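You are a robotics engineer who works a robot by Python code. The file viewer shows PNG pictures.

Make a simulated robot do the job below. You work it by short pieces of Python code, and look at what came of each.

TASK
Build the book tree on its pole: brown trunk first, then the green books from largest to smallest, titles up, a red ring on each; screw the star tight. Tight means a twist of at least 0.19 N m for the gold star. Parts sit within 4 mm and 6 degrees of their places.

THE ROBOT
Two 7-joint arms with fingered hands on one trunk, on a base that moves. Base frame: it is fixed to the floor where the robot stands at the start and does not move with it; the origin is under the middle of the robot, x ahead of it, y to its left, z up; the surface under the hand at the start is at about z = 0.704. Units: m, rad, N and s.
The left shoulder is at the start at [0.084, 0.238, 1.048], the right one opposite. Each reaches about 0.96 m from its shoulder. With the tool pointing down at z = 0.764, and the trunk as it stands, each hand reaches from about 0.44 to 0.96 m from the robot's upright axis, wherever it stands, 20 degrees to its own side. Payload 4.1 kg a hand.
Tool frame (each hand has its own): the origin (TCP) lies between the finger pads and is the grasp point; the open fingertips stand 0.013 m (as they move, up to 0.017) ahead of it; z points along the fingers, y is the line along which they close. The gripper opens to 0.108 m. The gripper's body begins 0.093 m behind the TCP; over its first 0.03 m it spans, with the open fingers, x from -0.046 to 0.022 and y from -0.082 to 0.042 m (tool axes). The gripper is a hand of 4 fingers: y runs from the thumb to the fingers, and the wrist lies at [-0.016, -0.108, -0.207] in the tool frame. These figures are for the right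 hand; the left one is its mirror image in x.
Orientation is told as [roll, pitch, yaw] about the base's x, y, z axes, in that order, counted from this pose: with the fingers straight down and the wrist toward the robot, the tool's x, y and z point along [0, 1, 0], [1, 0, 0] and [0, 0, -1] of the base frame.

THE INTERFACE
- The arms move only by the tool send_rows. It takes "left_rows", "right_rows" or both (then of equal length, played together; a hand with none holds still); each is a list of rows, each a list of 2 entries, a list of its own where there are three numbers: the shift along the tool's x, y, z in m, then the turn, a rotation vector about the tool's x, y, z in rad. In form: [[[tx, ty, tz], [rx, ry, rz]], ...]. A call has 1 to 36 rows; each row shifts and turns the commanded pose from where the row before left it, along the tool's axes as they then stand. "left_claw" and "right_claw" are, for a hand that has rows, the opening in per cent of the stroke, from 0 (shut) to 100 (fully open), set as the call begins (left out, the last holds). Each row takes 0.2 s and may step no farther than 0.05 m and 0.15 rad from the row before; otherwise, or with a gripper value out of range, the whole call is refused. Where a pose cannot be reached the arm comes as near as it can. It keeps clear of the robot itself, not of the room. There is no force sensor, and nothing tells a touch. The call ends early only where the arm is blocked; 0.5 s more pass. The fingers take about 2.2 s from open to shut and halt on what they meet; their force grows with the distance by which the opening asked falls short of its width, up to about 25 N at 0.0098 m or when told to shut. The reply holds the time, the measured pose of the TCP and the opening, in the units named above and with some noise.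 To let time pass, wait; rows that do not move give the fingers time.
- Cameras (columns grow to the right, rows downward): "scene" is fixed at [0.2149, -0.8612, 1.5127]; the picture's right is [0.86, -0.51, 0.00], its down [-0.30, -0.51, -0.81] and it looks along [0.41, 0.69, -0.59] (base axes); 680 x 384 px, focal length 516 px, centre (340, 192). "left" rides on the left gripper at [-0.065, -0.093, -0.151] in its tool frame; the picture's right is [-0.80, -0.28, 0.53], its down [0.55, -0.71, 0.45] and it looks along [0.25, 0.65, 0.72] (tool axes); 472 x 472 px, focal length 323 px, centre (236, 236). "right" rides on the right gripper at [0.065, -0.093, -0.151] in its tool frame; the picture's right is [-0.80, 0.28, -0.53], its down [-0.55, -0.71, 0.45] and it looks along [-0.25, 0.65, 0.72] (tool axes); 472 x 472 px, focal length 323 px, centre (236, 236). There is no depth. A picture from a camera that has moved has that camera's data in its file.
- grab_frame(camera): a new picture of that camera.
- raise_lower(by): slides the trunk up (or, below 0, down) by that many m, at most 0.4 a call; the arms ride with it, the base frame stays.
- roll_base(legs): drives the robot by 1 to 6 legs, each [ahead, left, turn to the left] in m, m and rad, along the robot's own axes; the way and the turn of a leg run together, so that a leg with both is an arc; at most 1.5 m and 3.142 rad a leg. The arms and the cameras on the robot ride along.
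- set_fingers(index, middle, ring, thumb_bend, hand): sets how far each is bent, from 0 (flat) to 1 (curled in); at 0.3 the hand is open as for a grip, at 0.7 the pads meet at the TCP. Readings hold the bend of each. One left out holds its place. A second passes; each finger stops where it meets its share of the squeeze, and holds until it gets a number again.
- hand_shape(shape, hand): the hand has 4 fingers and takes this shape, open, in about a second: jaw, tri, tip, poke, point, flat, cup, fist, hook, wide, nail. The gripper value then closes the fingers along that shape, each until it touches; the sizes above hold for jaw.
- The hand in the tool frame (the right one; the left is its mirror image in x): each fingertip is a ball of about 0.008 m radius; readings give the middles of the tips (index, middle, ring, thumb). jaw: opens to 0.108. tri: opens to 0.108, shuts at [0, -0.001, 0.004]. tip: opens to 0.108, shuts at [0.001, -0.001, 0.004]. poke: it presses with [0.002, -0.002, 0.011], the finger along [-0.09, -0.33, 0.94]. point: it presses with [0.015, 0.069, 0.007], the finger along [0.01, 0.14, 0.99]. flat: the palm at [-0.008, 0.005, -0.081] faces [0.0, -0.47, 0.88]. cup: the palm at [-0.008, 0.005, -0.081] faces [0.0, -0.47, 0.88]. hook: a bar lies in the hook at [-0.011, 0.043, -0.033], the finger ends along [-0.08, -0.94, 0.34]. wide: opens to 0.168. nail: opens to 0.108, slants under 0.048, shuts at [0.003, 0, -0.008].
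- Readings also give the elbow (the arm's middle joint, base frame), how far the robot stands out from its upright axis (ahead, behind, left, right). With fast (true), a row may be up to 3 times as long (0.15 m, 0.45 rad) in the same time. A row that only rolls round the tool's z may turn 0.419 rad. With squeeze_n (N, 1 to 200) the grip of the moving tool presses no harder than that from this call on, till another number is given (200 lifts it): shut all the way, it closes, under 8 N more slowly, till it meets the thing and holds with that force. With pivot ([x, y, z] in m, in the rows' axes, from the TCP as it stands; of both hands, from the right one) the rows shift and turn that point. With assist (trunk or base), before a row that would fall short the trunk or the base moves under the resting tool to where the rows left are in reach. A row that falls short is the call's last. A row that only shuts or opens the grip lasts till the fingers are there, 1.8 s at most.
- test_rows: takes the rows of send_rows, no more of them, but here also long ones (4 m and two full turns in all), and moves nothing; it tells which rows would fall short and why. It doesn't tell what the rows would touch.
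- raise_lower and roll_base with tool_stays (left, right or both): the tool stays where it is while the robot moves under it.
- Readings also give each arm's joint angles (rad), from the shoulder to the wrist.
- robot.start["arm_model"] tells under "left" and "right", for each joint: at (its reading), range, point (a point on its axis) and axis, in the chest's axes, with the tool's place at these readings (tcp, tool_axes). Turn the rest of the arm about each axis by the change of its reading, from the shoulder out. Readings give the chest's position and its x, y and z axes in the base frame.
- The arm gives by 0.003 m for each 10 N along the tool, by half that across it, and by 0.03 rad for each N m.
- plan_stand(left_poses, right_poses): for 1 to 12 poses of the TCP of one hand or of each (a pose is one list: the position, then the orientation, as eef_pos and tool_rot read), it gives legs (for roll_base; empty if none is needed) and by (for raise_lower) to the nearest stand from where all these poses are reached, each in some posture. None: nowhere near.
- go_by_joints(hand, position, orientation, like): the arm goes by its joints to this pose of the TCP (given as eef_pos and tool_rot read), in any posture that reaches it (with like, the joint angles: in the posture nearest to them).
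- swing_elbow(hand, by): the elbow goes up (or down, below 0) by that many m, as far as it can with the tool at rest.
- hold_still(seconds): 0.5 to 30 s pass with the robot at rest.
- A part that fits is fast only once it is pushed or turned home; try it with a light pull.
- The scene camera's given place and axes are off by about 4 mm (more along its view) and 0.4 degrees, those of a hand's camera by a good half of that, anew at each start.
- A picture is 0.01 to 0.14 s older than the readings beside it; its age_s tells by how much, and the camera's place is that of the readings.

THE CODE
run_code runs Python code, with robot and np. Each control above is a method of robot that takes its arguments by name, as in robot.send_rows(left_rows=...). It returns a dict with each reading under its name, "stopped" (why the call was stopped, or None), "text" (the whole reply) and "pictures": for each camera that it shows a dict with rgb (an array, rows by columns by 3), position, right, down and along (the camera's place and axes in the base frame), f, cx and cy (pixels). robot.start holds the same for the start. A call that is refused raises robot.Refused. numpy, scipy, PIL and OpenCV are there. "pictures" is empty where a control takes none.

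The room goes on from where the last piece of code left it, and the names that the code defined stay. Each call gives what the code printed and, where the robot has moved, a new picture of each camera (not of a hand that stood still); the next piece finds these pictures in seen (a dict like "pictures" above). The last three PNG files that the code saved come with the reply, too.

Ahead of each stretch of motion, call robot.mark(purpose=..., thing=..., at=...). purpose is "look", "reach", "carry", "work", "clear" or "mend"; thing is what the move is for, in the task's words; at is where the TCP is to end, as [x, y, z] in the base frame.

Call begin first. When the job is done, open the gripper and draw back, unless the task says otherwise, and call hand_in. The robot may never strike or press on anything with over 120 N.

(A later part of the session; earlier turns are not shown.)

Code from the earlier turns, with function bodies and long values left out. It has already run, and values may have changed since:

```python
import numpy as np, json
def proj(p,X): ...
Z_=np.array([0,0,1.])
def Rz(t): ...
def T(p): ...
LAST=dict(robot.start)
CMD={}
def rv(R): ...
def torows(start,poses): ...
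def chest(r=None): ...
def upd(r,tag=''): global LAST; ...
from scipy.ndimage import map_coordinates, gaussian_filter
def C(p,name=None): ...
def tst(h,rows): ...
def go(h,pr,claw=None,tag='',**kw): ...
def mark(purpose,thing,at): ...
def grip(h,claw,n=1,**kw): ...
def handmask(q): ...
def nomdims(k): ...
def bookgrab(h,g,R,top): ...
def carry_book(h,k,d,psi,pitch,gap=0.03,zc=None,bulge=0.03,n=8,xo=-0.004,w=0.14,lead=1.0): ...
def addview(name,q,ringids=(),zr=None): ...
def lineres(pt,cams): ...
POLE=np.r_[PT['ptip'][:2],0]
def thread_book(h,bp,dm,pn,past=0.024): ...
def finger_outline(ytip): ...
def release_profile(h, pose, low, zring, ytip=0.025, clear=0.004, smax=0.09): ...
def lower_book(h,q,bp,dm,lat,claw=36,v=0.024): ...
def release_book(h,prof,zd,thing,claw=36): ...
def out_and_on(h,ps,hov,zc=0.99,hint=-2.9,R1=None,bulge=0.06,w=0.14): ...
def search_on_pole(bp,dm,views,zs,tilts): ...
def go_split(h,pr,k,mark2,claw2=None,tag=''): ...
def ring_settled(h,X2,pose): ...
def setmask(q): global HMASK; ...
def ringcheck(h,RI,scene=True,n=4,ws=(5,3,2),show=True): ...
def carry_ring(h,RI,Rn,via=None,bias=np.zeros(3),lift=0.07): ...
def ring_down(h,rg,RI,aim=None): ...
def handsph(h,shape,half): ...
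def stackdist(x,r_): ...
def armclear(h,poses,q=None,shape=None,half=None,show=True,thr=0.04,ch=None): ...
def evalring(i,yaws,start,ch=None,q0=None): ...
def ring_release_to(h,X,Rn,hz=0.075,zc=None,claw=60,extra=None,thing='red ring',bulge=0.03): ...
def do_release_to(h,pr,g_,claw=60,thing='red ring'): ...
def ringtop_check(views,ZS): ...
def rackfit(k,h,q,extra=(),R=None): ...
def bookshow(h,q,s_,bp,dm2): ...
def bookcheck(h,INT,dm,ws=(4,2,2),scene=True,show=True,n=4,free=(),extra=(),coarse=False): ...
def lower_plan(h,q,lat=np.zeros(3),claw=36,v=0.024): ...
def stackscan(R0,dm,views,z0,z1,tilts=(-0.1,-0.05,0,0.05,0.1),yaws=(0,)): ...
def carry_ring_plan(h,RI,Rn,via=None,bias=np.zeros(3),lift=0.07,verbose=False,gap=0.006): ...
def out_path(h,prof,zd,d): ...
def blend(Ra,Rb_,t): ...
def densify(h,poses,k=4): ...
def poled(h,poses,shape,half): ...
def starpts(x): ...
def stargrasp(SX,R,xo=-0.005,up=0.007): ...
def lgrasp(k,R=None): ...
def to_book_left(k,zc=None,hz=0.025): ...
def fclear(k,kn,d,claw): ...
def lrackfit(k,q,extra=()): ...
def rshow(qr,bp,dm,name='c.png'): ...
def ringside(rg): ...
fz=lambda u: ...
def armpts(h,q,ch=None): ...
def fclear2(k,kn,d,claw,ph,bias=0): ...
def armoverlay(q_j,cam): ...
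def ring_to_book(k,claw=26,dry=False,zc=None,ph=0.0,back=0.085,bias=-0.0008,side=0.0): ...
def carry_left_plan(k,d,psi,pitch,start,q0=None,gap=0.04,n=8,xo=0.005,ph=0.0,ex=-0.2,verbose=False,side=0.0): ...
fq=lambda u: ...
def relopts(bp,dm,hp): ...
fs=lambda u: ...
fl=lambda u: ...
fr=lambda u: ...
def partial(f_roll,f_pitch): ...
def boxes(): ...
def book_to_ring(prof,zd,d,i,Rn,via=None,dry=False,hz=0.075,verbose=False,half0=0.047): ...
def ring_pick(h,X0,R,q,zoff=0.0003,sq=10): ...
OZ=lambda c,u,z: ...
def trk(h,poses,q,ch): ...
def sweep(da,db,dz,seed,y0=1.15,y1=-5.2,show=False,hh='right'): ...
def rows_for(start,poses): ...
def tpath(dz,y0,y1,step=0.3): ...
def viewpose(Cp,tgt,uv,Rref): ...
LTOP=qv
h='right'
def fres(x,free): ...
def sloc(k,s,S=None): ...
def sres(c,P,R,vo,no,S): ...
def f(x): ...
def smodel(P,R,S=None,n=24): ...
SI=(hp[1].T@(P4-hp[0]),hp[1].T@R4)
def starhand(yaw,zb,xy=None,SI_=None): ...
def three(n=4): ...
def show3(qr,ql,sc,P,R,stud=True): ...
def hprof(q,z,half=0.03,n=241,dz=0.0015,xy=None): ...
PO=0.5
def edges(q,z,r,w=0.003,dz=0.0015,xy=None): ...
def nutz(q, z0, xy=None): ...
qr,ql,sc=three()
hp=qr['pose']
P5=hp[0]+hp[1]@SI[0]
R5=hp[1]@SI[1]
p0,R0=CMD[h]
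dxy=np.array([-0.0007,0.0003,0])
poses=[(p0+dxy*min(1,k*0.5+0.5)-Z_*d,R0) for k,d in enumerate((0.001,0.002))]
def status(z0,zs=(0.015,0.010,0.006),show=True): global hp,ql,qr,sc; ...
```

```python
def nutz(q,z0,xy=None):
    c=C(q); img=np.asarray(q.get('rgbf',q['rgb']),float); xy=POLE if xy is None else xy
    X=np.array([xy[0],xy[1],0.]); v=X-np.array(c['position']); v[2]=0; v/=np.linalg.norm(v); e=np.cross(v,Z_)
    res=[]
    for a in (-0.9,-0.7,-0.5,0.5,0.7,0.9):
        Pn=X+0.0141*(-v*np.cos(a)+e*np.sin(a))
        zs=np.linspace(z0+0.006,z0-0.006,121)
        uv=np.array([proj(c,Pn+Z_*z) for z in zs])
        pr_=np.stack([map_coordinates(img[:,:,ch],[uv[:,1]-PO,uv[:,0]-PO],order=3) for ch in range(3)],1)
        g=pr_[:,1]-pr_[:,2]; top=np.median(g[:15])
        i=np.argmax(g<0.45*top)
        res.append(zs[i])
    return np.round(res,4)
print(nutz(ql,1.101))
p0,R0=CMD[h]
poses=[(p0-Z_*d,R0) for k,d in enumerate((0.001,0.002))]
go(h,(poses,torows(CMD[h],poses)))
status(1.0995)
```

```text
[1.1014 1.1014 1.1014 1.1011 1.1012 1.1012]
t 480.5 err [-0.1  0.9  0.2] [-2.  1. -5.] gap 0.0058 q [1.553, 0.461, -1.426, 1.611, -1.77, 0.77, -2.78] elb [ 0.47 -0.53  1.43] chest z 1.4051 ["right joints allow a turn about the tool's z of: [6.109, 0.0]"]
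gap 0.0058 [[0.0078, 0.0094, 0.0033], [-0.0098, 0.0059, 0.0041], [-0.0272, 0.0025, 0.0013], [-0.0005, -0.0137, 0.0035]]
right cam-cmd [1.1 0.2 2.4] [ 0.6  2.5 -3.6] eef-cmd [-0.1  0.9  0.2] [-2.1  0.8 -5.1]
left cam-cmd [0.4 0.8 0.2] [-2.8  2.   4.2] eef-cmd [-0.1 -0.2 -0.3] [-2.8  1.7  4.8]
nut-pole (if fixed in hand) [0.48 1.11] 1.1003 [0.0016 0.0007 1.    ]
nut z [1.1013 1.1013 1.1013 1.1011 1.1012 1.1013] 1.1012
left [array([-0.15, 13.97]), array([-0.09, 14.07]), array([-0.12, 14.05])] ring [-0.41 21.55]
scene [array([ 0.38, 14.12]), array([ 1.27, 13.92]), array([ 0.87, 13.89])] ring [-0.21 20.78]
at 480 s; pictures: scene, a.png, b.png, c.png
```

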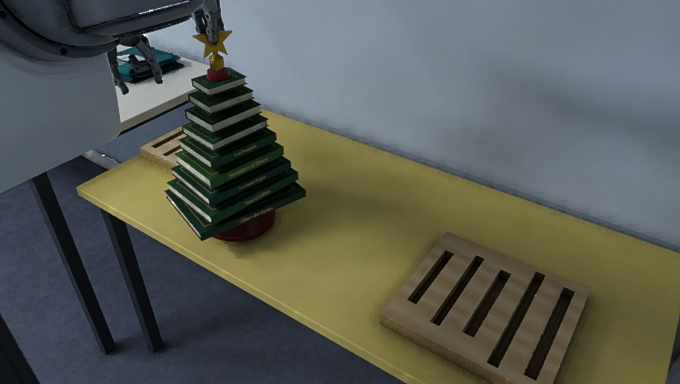

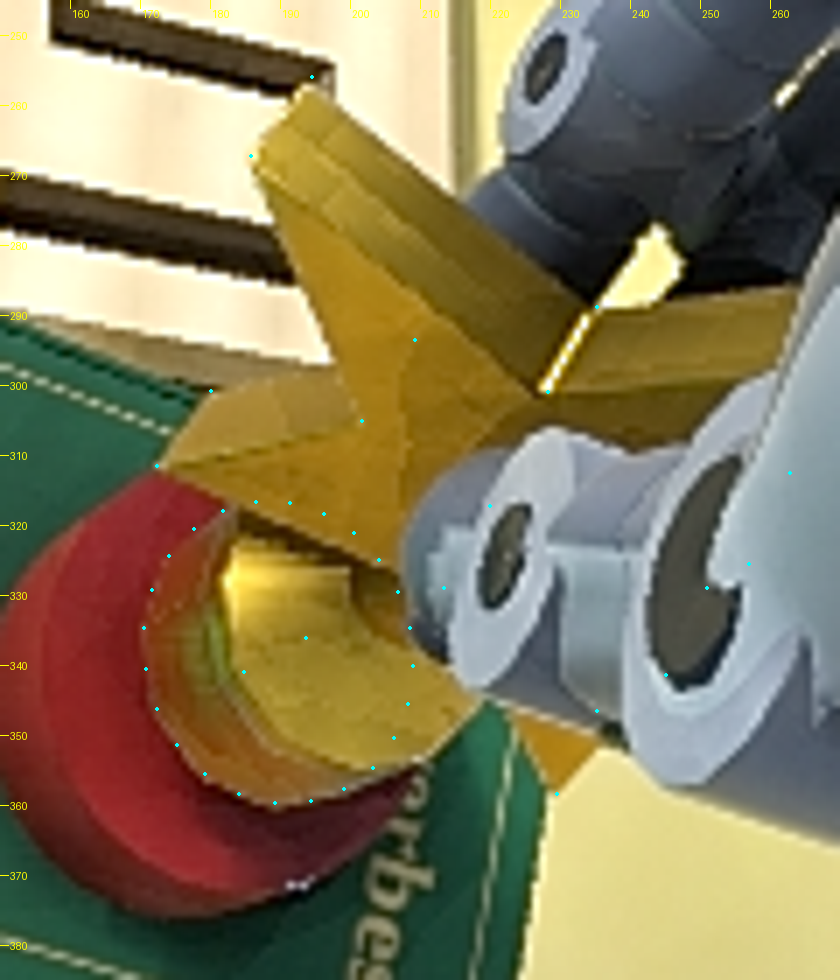

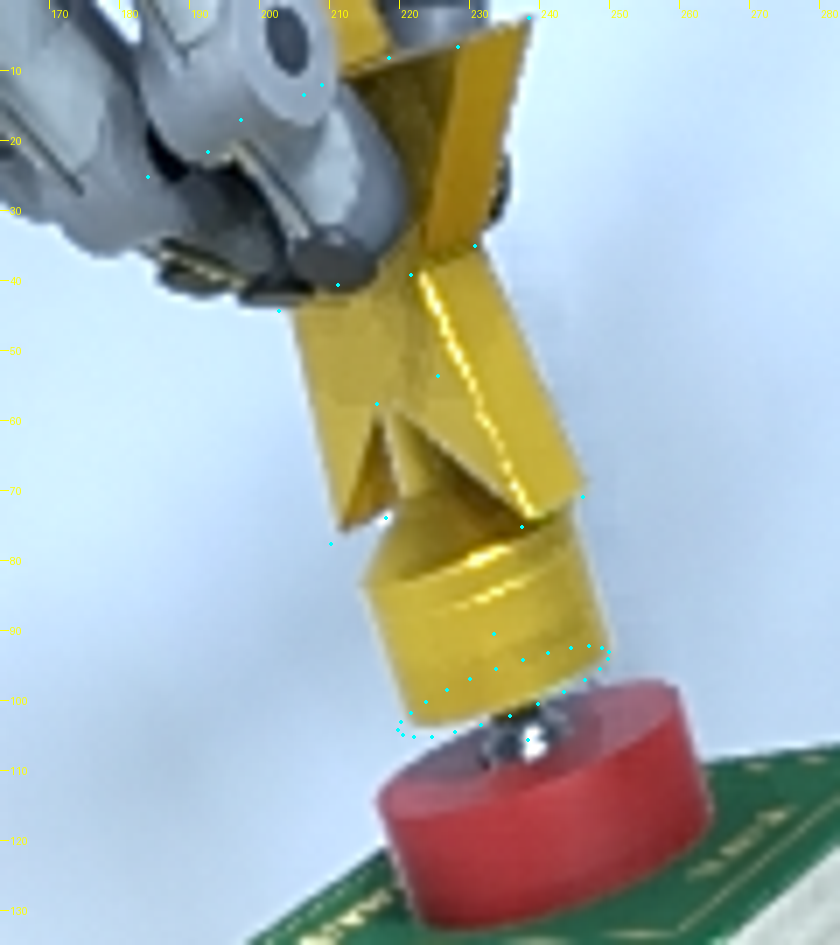

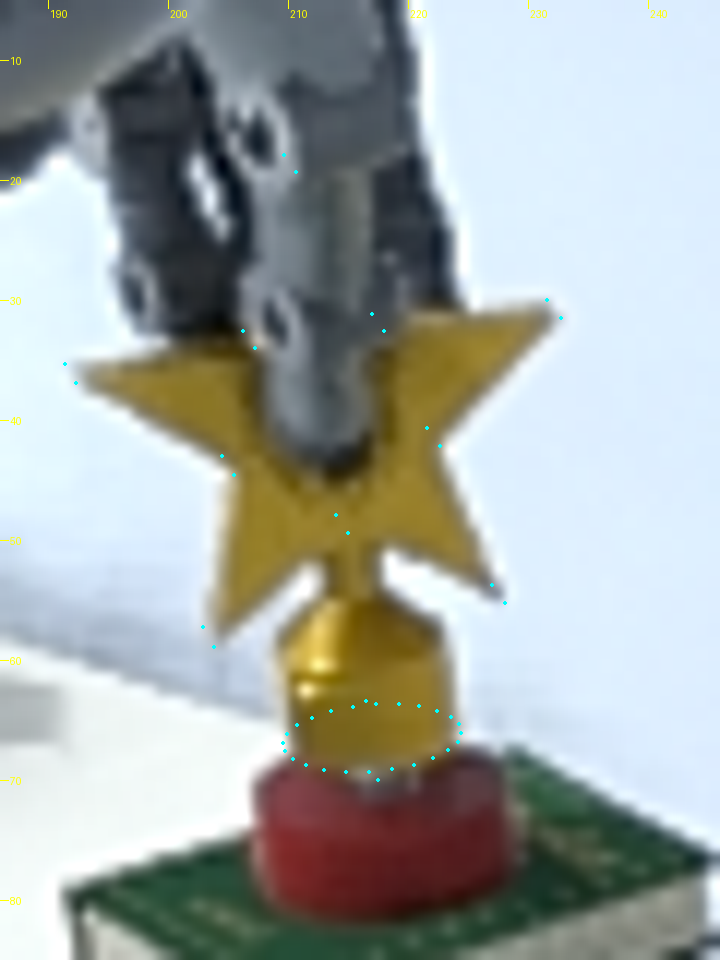

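```python
AX=np.array([POLE[0]+0.0001,POLE[1]+0.0003,0])
def twist(start,ang,dz=0.0,step=0.14,ax=None,ease=True):
    ax=AX if ax is None else ax
    n=int(np.ceil(abs(ang)/step+(1.0 if ease else 0)))
    w=np.ones(n)
    if ease and n>3: w[0]=w[-1]=0.5
    t=np.cumsum(w)/w.sum()
    p,R=start
    return [(ax+Rz(-ang*s)@(p-ax)-Z_*dz*s,Rz(-ang*s)@R) for s in t]
HOME=CMD[h]
poses=twist(CMD[h],np.pi,dz=0.0007)
rows=torows(CMD[h],poses); print(len(rows)); tst(h,rows)
TW=0.0
mark('work','gold star',poses[-1][0])
go(h,(poses,rows)); TW+=np.pi
print(LAST['stopped'])
status(1.1005)
```

```text
24
t 485.8 err [-0.2  0.8  0.8] [-7. -2.  7.] gap 0.006 q [1.791, -0.159, -1.7, 0.62, -1.234, 2.004, -0.161] elb [ 0.41 -0.28  1.44] chest z 1.4079 ["right joints allow a turn about the tool's z of: [3.491, -3.142]"]
None
gap 0.006 [[0.0089, 0.0094, 0.004], [-0.0099, 0.0068, 0.0037], [-0.0269, 0.0057, 0.0012], [-0.0005, -0.0137, 0.0035]]
right cam-cmd [ 1.8 -0.8  2. ] [-5.2 -3.6  6.5] eef-cmd [-0.2  0.8  0.8] [-6.9 -2.3  6.5]
left cam-cmd [-0.8  0.2 -0.4] [-3.8 -0.   4.8] eef-cmd [-1.5 -0.9  0. ] [-2.  -1.   5.4]
nut-pole (if fixed in hand) [ 0.79 -0.63] 1.0996 [-0.003  0.006  1.   ]
nut z [1.1005 1.1005 1.1004 1.0996 1.1002 1.1002] 1.1002
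left [array([ 0.51, 14.16]), array([ 0.51, 14.17]), array([ 0.57, 14.17])] ring [ 0.2  21.55]
scene [array([ 1.08, 13.23]), array([ 1.75, 13.26]), array([ 0.92, 13.79])] ring [-0.37 20.66]
at 486 s; pictures: scene, right, a.png, b.png, c.png
```

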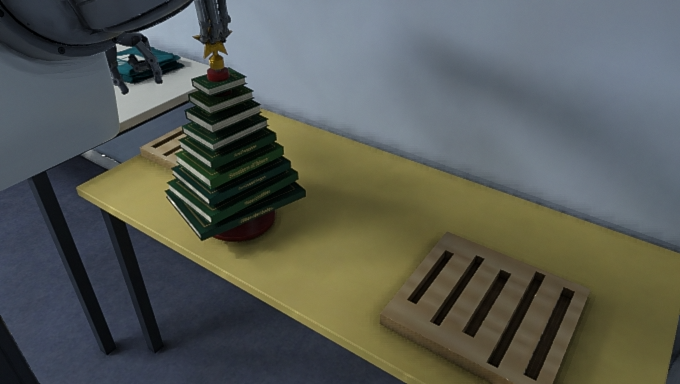

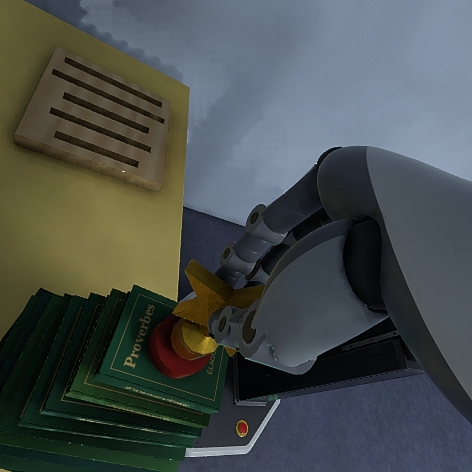

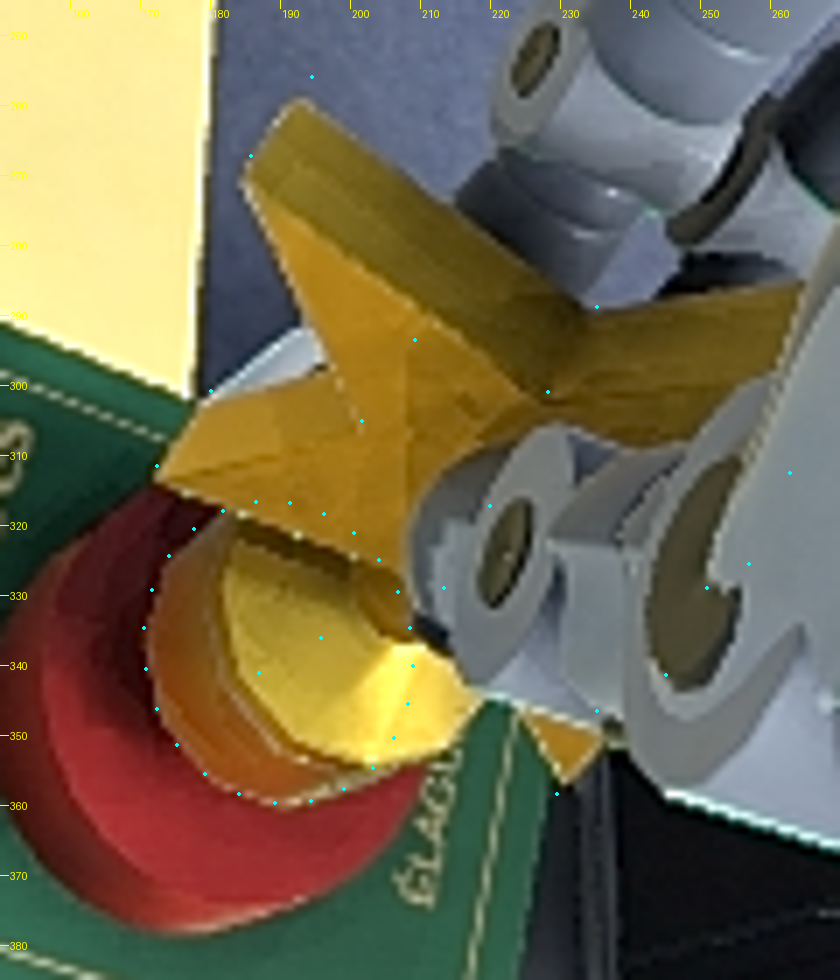

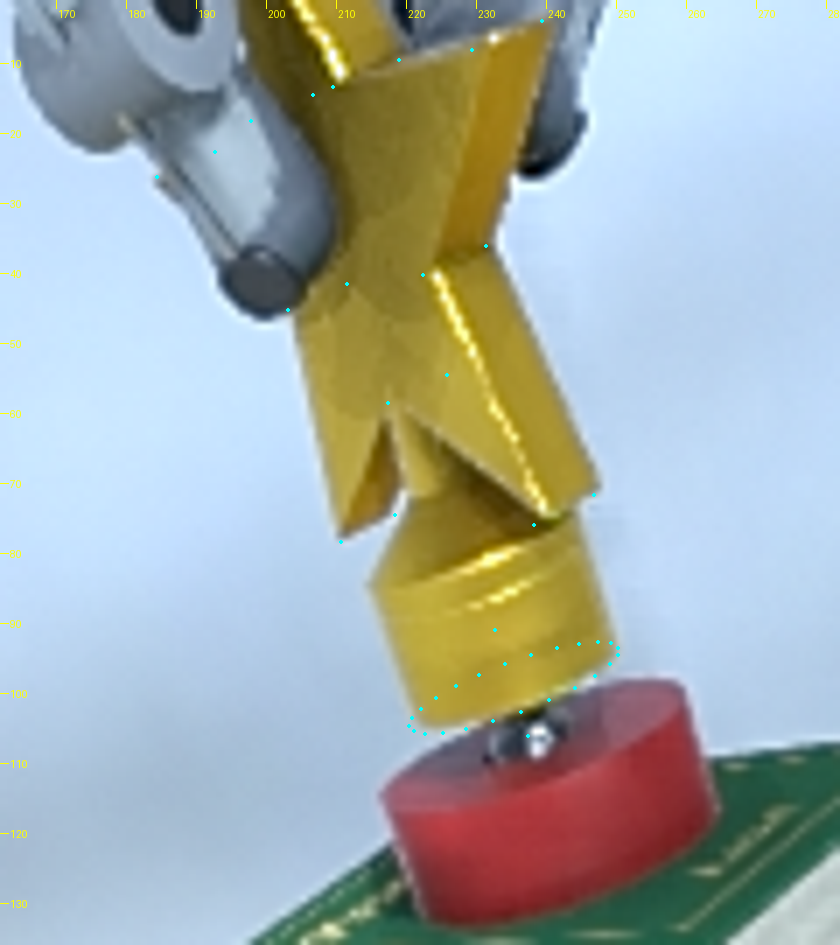

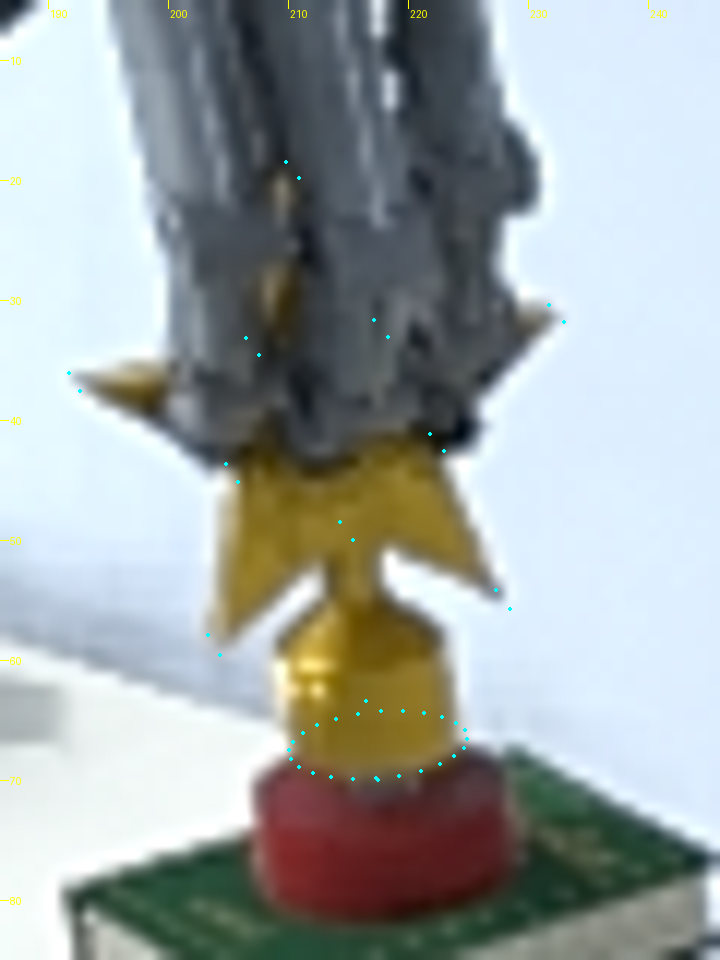

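```python
def ringz(q):
    c=C(q); img=np.asarray(q.get('rgbf',q['rgb']),float)
    X=np.array([POLE[0],POLE[1],0.]); v=X-np.array(c['position']); v[2]=0; v/=np.linalg.norm(v); e=np.cross(v,Z_)
    res=[]
    for a in (-0.7,-0.4,0,0.4,0.7):
        Pn=X+0.0215*(-v*np.cos(a)+e*np.sin(a))
        zs=np.linspace(1.084,1.072,121)
        uv=np.array([proj(c,Pn+Z_*z) for z in zs])
        pr_=np.stack([map_coordinates(img[:,:,ch],[uv[:,1]-PO,uv[:,0]-PO],order=3) for ch in range(3)],1)
        g=pr_[:,0]-pr_[:,1]; hi=np.median(g[:30]); lo=np.median(g[-25:])
        res.append(zs[np.argmax(g<(hi+lo)/2)])
    return np.round(res,4)
print(ringz(LTOP),ringz(ql), 'gap now',np.median(nutz(ql,1.1))-ringz(ql).mean()-0.016)
poses=twist(CMD[h],2.9,dz=0.0009)
rows=torows(CMD[h],poses); r=robot.test_rows(right_rows=rows); print(r['text'][:300])
Q,E=trk('right',poses,np.array(LAST['right_joint angles']),chest())
for i in range(0,len(Q),2): print(np.round(Q[i],2),'%.4f'%E[i])
print(np.round(Q[-1],2))
```

```text
[1.0766 1.0766 1.0767 1.0766 1.0769] [1.0761 1.0763 1.0761 1.076  1.076 ] gap now 0.008149999999999671
every row is in reach
right fingertips at the last pose, as now bent (base frame): [[0.491, 0.137, 1.158], [0.51, 0.141, 1.158], [0.527, 0.144, 1.161], [0.506, 0.118, 1.158]]
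[ 1.8  -0.17 -1.76  0.56 -1.15  2.   -0.14] 0.0005
[ 1.78 -0.17 -1.84  0.48 -0.95  2.    0.06] 0.0006
[ 1.73 -0.14 -1.79  0.47 -0.86  1.98  0.31] 0.0000
[ 1.69 -0.07 -1.73  0.55 -0.78  1.89  0.59] 0.0000
[ 1.65  0.02 -1.68  0.68 -0.73  1.74  0.87] 0.0000
[ 1.62  0.12 -1.63  0.83 -0.7   1.56  1.14] 0.0000
[ 1.59  0.22 -1.61  0.99 -0.69  1.34  1.39] 0.0000
[ 1.58  0.31 -1.61  1.15 -0.71  1.12  1.65] 0.0000
[ 1.59  0.39 -1.64  1.3  -0.75  0.88  1.92] 0.0000
[ 1.65  0.44 -1.72  1.43 -0.81  0.64  2.23] 0.0000
[ 1.79  0.45 -1.87  1.53 -0.88  0.39  2.61] 0.0001
[ 1.84  0.45 -1.93  1.56 -0.89  0.33  2.72]
at 486 s; pictures: scene
```

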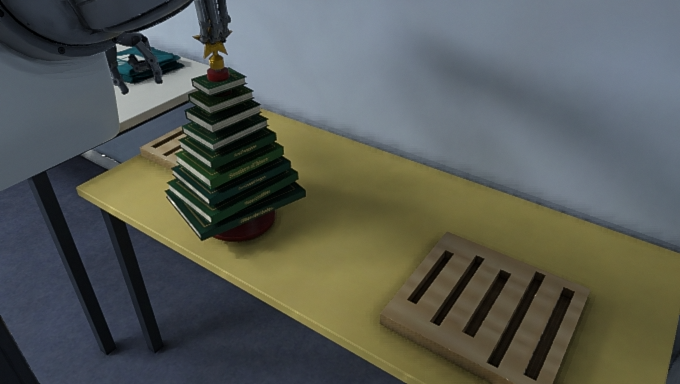

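```python
fw=twist(CMD[h],3.0,dz=0.001,step=0.3,ease=False); bk=twist(fw[-1],-6.14,step=0.3,ease=False)
r=robot.test_rows(right_rows=rows_for(CMD[h],fw+bk)); print(len(fw+bk),r['text'][:200])
poses=twist(CMD[h],3.0,dz=0.0011)
rows=torows(CMD[h],poses)
mark('work','gold star',poses[-1][0])
go(h,(poses,rows)); TW+=3.0
print(LAST['stopped'])
status(1.0995)
GAPS=[]
def gapnow():
    g=np.median(nutz(ql,1.099))-ringz(ql).mean()-0.016
    print('turned %.2f rad, gap %.2f mm'%(TW,g*1000)); GAPS.append((TW,g)); return g
gapnow()
```

```text
31 every row is in reach
right fingertips at the last pose, as now bent (base frame): [[0.494, 0.141, 1.158], [0.513, 0.14, 1.158], [0.53, 0.139, 1.161], [0.504, 0.119, 1.159]]
t 490.9 err [-0.1  0.2  0.9] [-2.  5.  1.] gap 0.0056 q [1.97, 0.412, -2.091, 1.632, -0.702, 0.166, 2.726] elb [ 0.45 -0.47  1.56] chest z 1.4035 ["right joints allow a turn about the tool's z of: [0.524, -5.934]"]
None
gap 0.0056 [[0.0093, 0.0076, 0.0032], [-0.0099, 0.0066, 0.0041], [-0.0266, 0.004, -0.0003], [0.0, -0.0148, 0.0031]]
right cam-cmd [0.6 0.6 2.9] [-5.2  5.1  2.4] eef-cmd [-0.1  0.2  0.9] [-2.   4.6  1.4]
left cam-cmd [-0.7  0.3 -0.8] [-4.2  0.5  4.5] eef-cmd [-1.3 -0.8 -0.3] [-1.1  0.8  3.4]
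nut-pole (if fixed in hand) [0.01 0.89] 1.0989 [0.0049 0.0036 1.    ]
nut z [1.1    1.0998 1.0993 1.0988 1.0993 1.0994] 1.0994
left [array([ 0.53, 14.03]), array([ 0.56, 14.2 ]), array([ 0.58, 14.22])] ring [ 0.4  21.56]
scene [array([ 1.61, 13.41]), array([ 1.29, 13.73]), array([ 0.87, 13.8 ])] ring [-0.26 20.77]
turned 6.14 rad, gap 7.37 mm
at 491 s; pictures: scene, right, a.png, b.png, c.png
```

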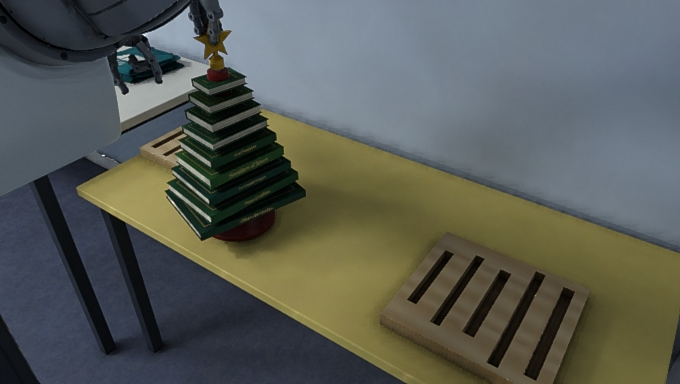

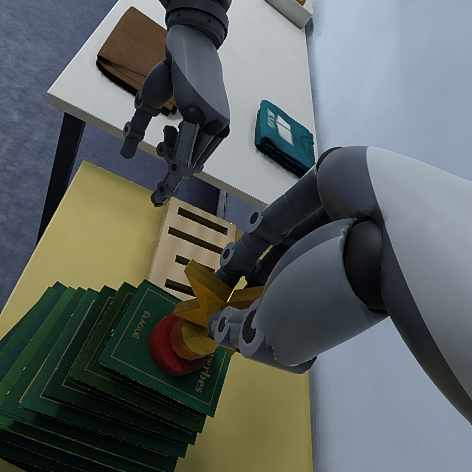

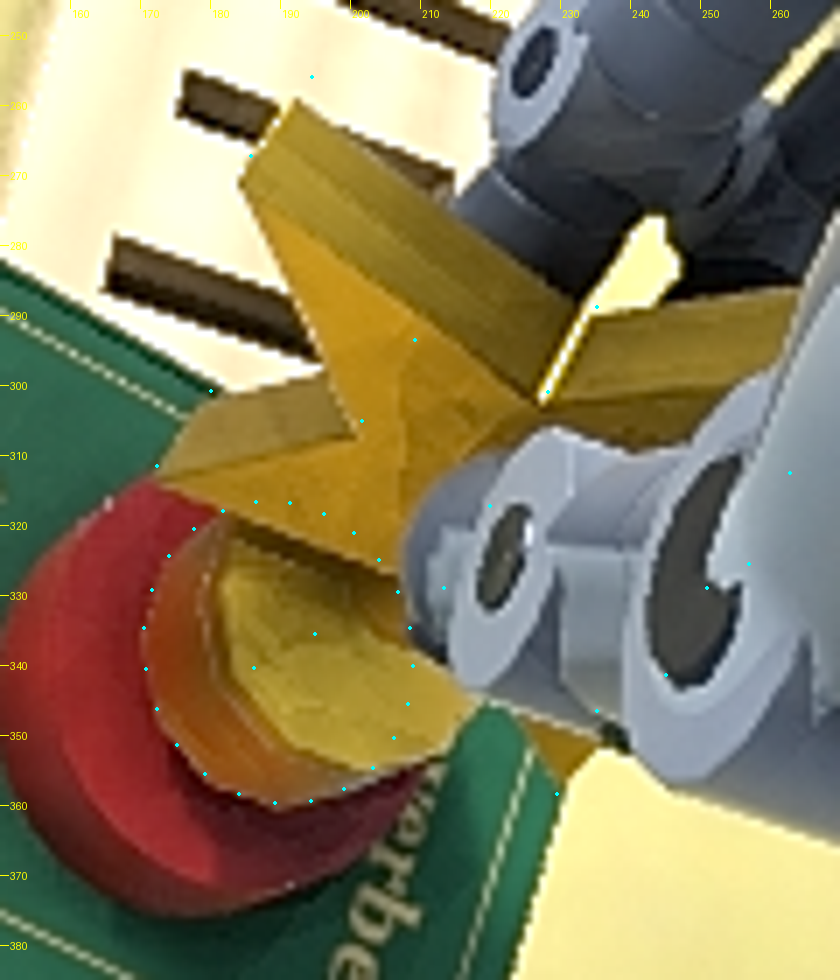

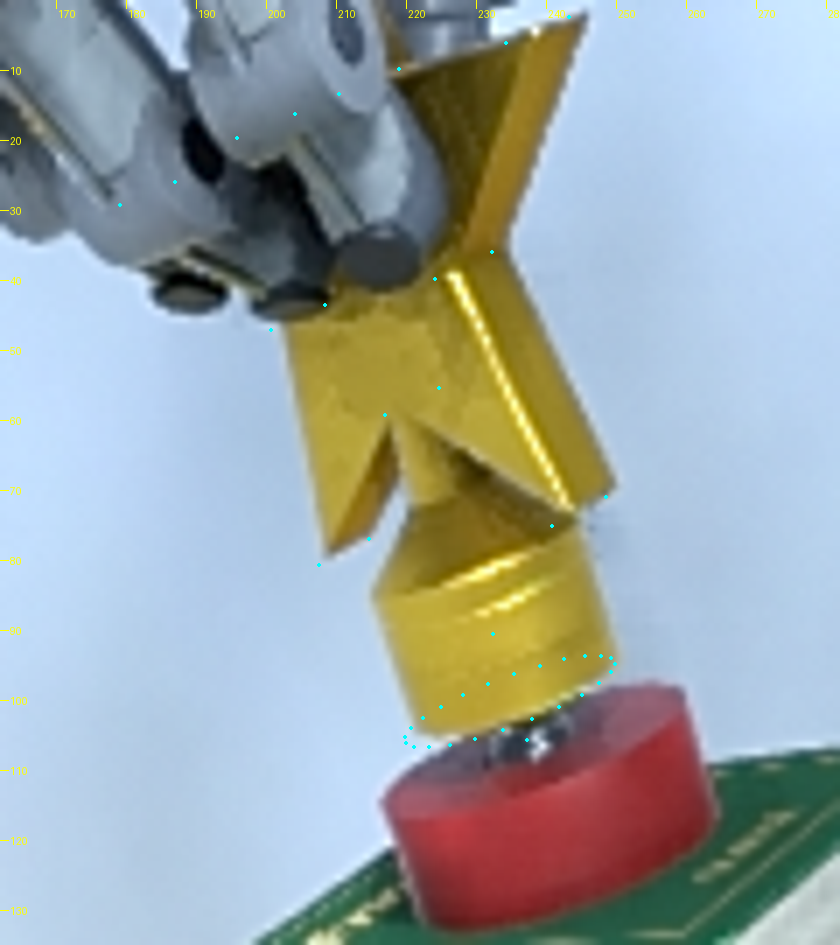

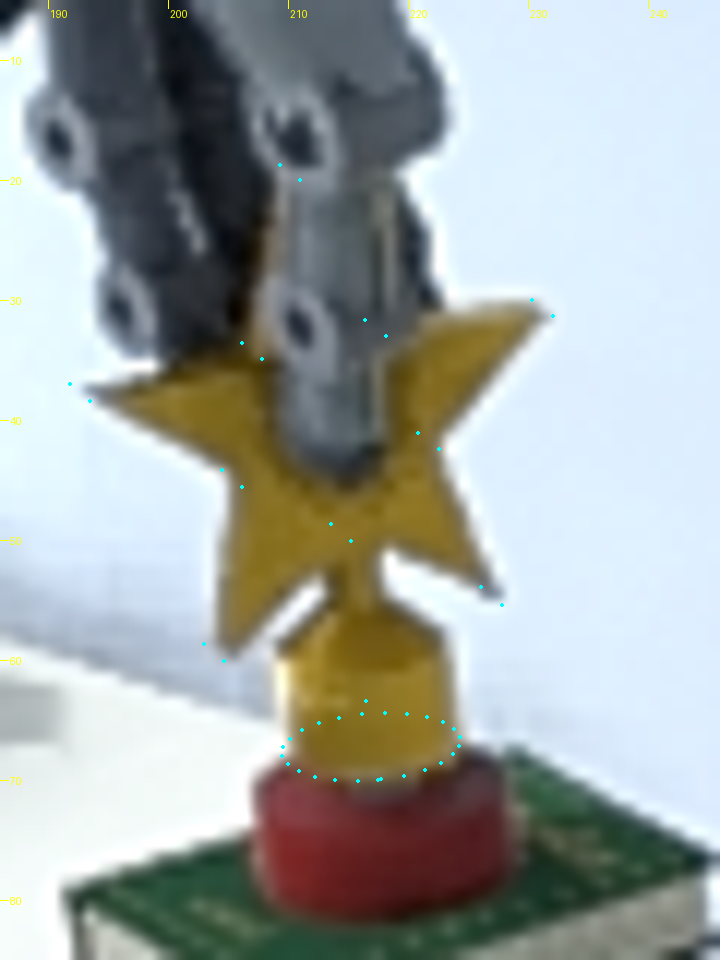

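```python
for a in (6.14,6.05,5.95):
    rows=[[[0,0,0],[0,0,-a/31]]]*31
    r=robot.test_rows(right_rows=rows,pivot=[-0.0053,-0.003,0]); print(a,r['text'][:260])
Q,E=trk('right',twist(CMD[h],-6.14,step=0.2,ease=False),np.array(LAST['right_joint angles']),chest())
for i in list(range(0,len(Q),3))+[len(Q)-1]: print(np.round(Q[i],2),'%.4f'%E[i])
```

```text
6.14 every row is in reach
right fingertips at the last pose, as now bent (base frame): [[0.493, 0.14, 1.158], [0.512, 0.139, 1.158], [0.529, 0.138, 1.162], [0.503, 0.118, 1.158]]
6.05 every row is in reach
right fingertips at the last pose, as now bent (base frame): [[0.494, 0.141, 1.158], [0.513, 0.139, 1.158], [0.53, 0.136, 1.162], [0.502, 0.118, 1.158]]
5.95 every row is in reach
right fingertips at the last pose, as now bent (base frame): [[0.495, 0.143, 1.158], [0.514, 0.138, 1.158], [0.531, 0.134, 1.161], [0.501, 0.119, 1.158]]
[ 1.82  0.45 -1.92  1.55 -0.75  0.37  2.49] 0.0001
[ 1.62  0.37 -1.67  1.27 -0.69  0.92  1.83] 0.0001
[ 1.62  0.19 -1.65  0.94 -0.66  1.42  1.28] 0.0000
[ 1.68 -0.02 -1.73  0.62 -0.73  1.82  0.72] 0.0000
[ 1.77 -0.16 -1.84  0.49 -0.9   2.    0.13] 0.0000
[ 1.89 -0.16 -1.88  0.69 -1.09  1.9  -0.31] 0.0000
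[ 2.01 -0.08 -1.87  1.01 -1.3   1.67 -0.63] 0.0000
[ 2.07  0.03 -1.85  1.32 -1.54  1.4  -0.9 ] 0.0000
[ 2.09  0.16 -1.84  1.57 -1.8   1.09 -1.19] 0.0000
[ 2.04  0.31 -1.86  1.68 -1.95  0.71 -1.63] 0.0001
[ 1.91  0.43 -1.9   1.59 -1.4   0.34 -2.8 ] 0.0000
[ 1.91  0.43 -1.9   1.59 -1.4   0.34 -2.8 ] 0.0000
at 491 s; pictures: scene
```

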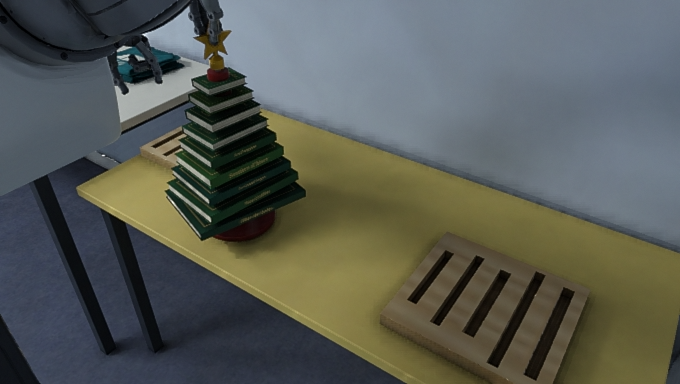

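```python
PIV=np.array([-0.0053,-0.003,0.0])
def rollrows(start,steps,piv=None):
    piv=PIV if piv is None else piv
    p,R=start; poses=[];rows=[]
    for s in steps:
        c=p+R@piv; R=R@Rz(s); p=c-R@piv
        poses.append((p,R)); rows.append([[0,0,0],[0,0,float(s)]])
    return poses,rows
def backsteps(a):
    n=int(np.ceil((a-0.34)/0.2))
    return [0,0,0,-0.07,-0.14]+[-(a-0.34)/n]*n+[-0.13]
poses,rows=rollrows(CMD[h],backsteps(6.14))
print(len(rows),np.round(T(poses[-1][0]),4),np.round(T(HOME[0]),4),np.round(rv(HOME[1].T@poses[-1][1]),4))
mark('reach','gold star',poses[-1][0])
try:
    go(h,(poses,rows),claw=100,pivot=PIV.tolist())
    print(LAST['stopped'])
    status(1.0995); gapnow()
except robot.Refused as e: print('refused',e)
```

```text
35 [ 0.5125 -0.0857  1.1613] [ 0.5126 -0.0858  1.1631] [0.0004 0.0035 0.0016]
t 500.7 err [ 0.9 -0.3 -0.2] [-4. -2.  5.] gap 0.1049 q [1.82, 0.45, -1.768, 1.604, -1.534, 0.466, -2.758] elb [ 0.46 -0.49  1.52] chest z 1.4022 ["right joints allow a turn about the tool's z of: [0.0, 0.0]"]
None
gap 0.1049 [[0.0098, 0.0592, 0.0042], [-0.0102, 0.0619, 0.0043], [-0.0282, 0.0617, 0.0001], [-0.0071, -0.0604, 0.0017]]
right cam-cmd [-0.4 -0.1  2.4] [-3.6 -0.3  3.4] eef-cmd [ 0.9 -0.3 -0.2] [-3.5 -1.8  5.5]
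left cam-cmd [-0.7  0.5 -0.8] [-4.2  0.1  4.6] eef-cmd [-1.4 -0.6 -0.4] [-1.1  0.8  3.4]
nut-pole (if fixed in hand) [0.19 0.42] 1.0983 [0.0025 0.0042 1.    ]
nut z [1.1001 1.1    1.0996 1.0988 1.0993 1.0994] 1.0995
left [array([ 0.65, 14.07]), array([ 0.63, 14.21]), array([ 0.59, 14.16])] ring [ 0.42 21.59]
scene [array([ 1.51, 13.45]), array([ 1.3 , 13.74]), array([ 0.89, 13.79])] ring [-0.19 20.83]
turned 6.14 rad, gap 7.54 mm
at 501 s; pictures: scene, right, a.png, b.png, c.png
```

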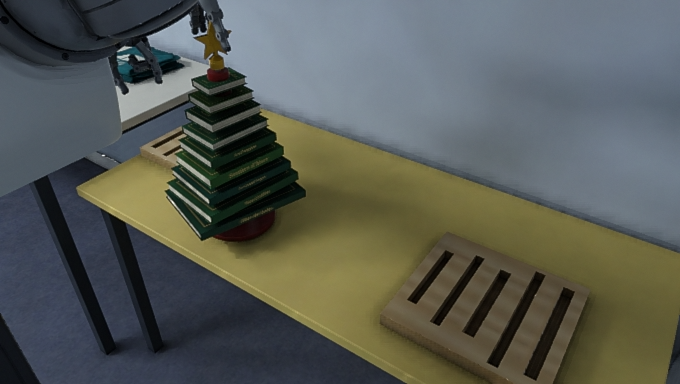

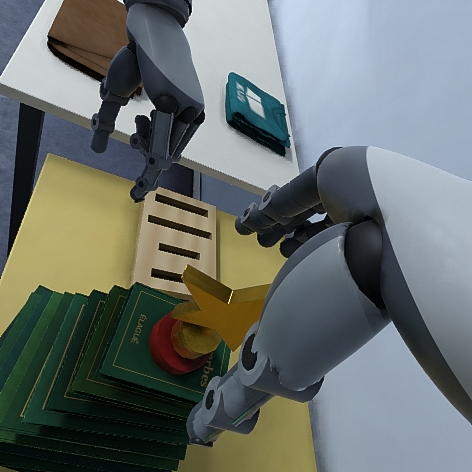

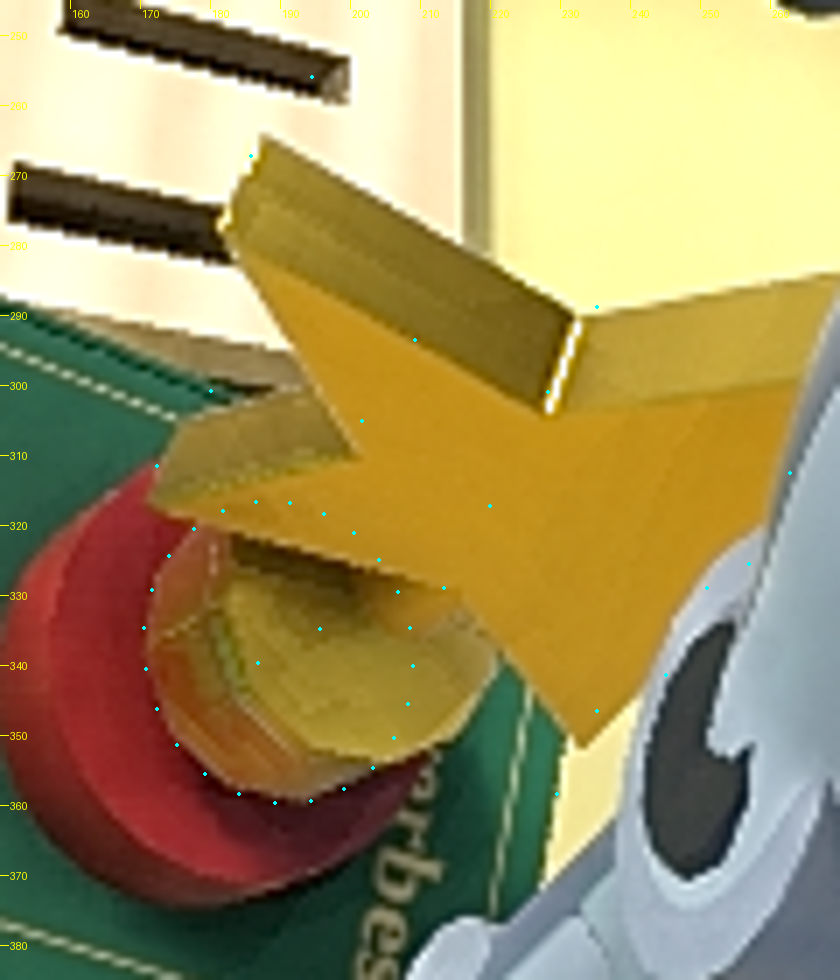

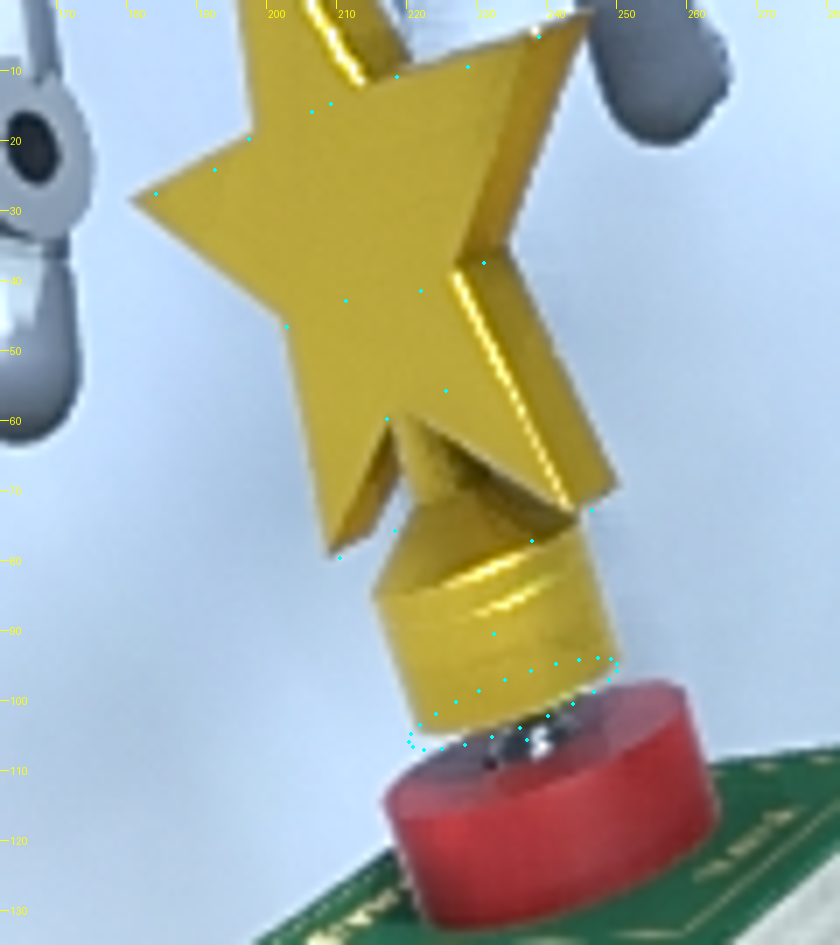

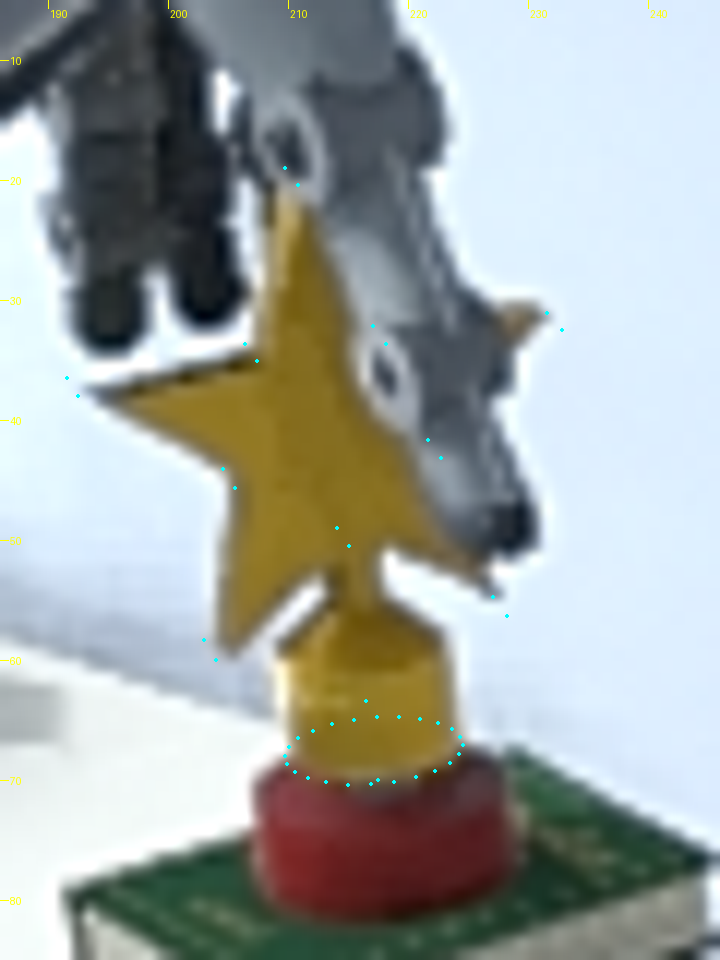

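```python
fw=twist(CMD[h],6.1,dz=0.002,step=0.2,ease=False)
r=robot.test_rows(right_rows=rows_for(CMD[h],fw)); print(r['text'][:200])
def slope():
    t=np.array(LAST['right_fingertips']); return (t[0,1]-t[2,1])/(t[0,0]-t[2,0])
def screw(total,nch,pitch=0.0018,extra=0.0):
    global TW
    for k in range(nch):
        a=total/nch
        poses=twist(CMD[h],a,dz=pitch*a/(2*np.pi)+(extra if k==0 else 0),step=0.148,ease=False)
        go(h,(poses,torows(CMD[h],poses))); TW+=a
        print('   TW %.2f slope %.3f'%(TW,slope()),LAST['right_fingertips'],LAST['stopped'])
        if slope()<-0.03 or LAST['stopped']: return True
    return False
if 'every row' in r['text']:
    mark('work','gold star',fw[-1][0])
    grip(h,0,n=1,squeeze_n=10)
    print('slope',slope(),LAST['right_finger_gap'],LAST['right_fingertips'])
    if LAST['right_finger_gap']>0.009:
        upd(robot.hold_still(seconds=0.6)); print('slope',slope(),LAST['right_finger_gap'],LAST['right_fingertips'])
    if LAST['right_finger_gap']<0.009:
        hit=screw(6.1,4,extra=0.0004)
        print('hit',hit)
    status(1.098); gapnow()
```

```text
every row is in reach
right fingertips at the last pose, as now bent (base frame): [[0.479, 0.187, 1.157], [0.497, 0.194, 1.157], [0.515, 0.198, 1.16], [0.523, 0.074, 1.156]]
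t 505.6 err [ 1.4 -0.7 -0.5] [-4.  1.  4.] gap 0.036 q [1.819, 0.452, -1.766, 1.602, -1.532, 0.468, -2.759] elb [ 0.46 -0.49  1.52] chest z 1.4022 ["right joints allow a turn about the tool's z of: [0.0, 0.0]"]
slope 0.8063583815028902 0.036 [[0.008, 0.0546, 0.006], [-0.009, 0.0066, 0.0046], [-0.0266, 0.0267, 0.0002], [0.0003, -0.0152, 0.0032]]
slope 0.7346938775510204 0.0349 [[0.0077, 0.0519, 0.0056], [-0.0104, 0.0073, 0.0045], [-0.0266, 0.0267, 0.0002], [0.0002, -0.0139, 0.0013]]
gap 0.0349 [[0.0077, 0.0519, 0.0056], [-0.0104, 0.0073, 0.0045], [-0.0266, 0.0267, 0.0002], [0.0002, -0.0139, 0.0013]]
right cam-cmd [-0.  -0.6  1.8] [-3.6  1.8  4. ] eef-cmd [0.4 0.3 0.5] [-3.6  0.2  5.5]
left cam-cmd [-0.5  0.3 -0.8] [-4.1  0.5  4.7] eef-cmd [-1.2 -0.9 -0.3] [-1.1  0.8  3.4]
nut-pole (if fixed in hand) [-0.    0.47] 1.0984 [0.0045 0.0042 1.    ]
nut z [1.0999 1.0998 1.0994 1.0988 1.0989 1.0993] 1.0994
left [array([ 0.67, 14.11]), array([ 0.6, 14.2]), array([ 0.57, 14.19])] ring [ 0.42 21.54]
scene [array([ 1.53, 13.49]), array([ 1.31, 13.7 ]), array([ 0.67, 13.94])] ring [-0.19 20.88]
turned 6.14 rad, gap 7.43 mm
at 506 s; pictures: scene, right, a.png, b.png, c.png
```

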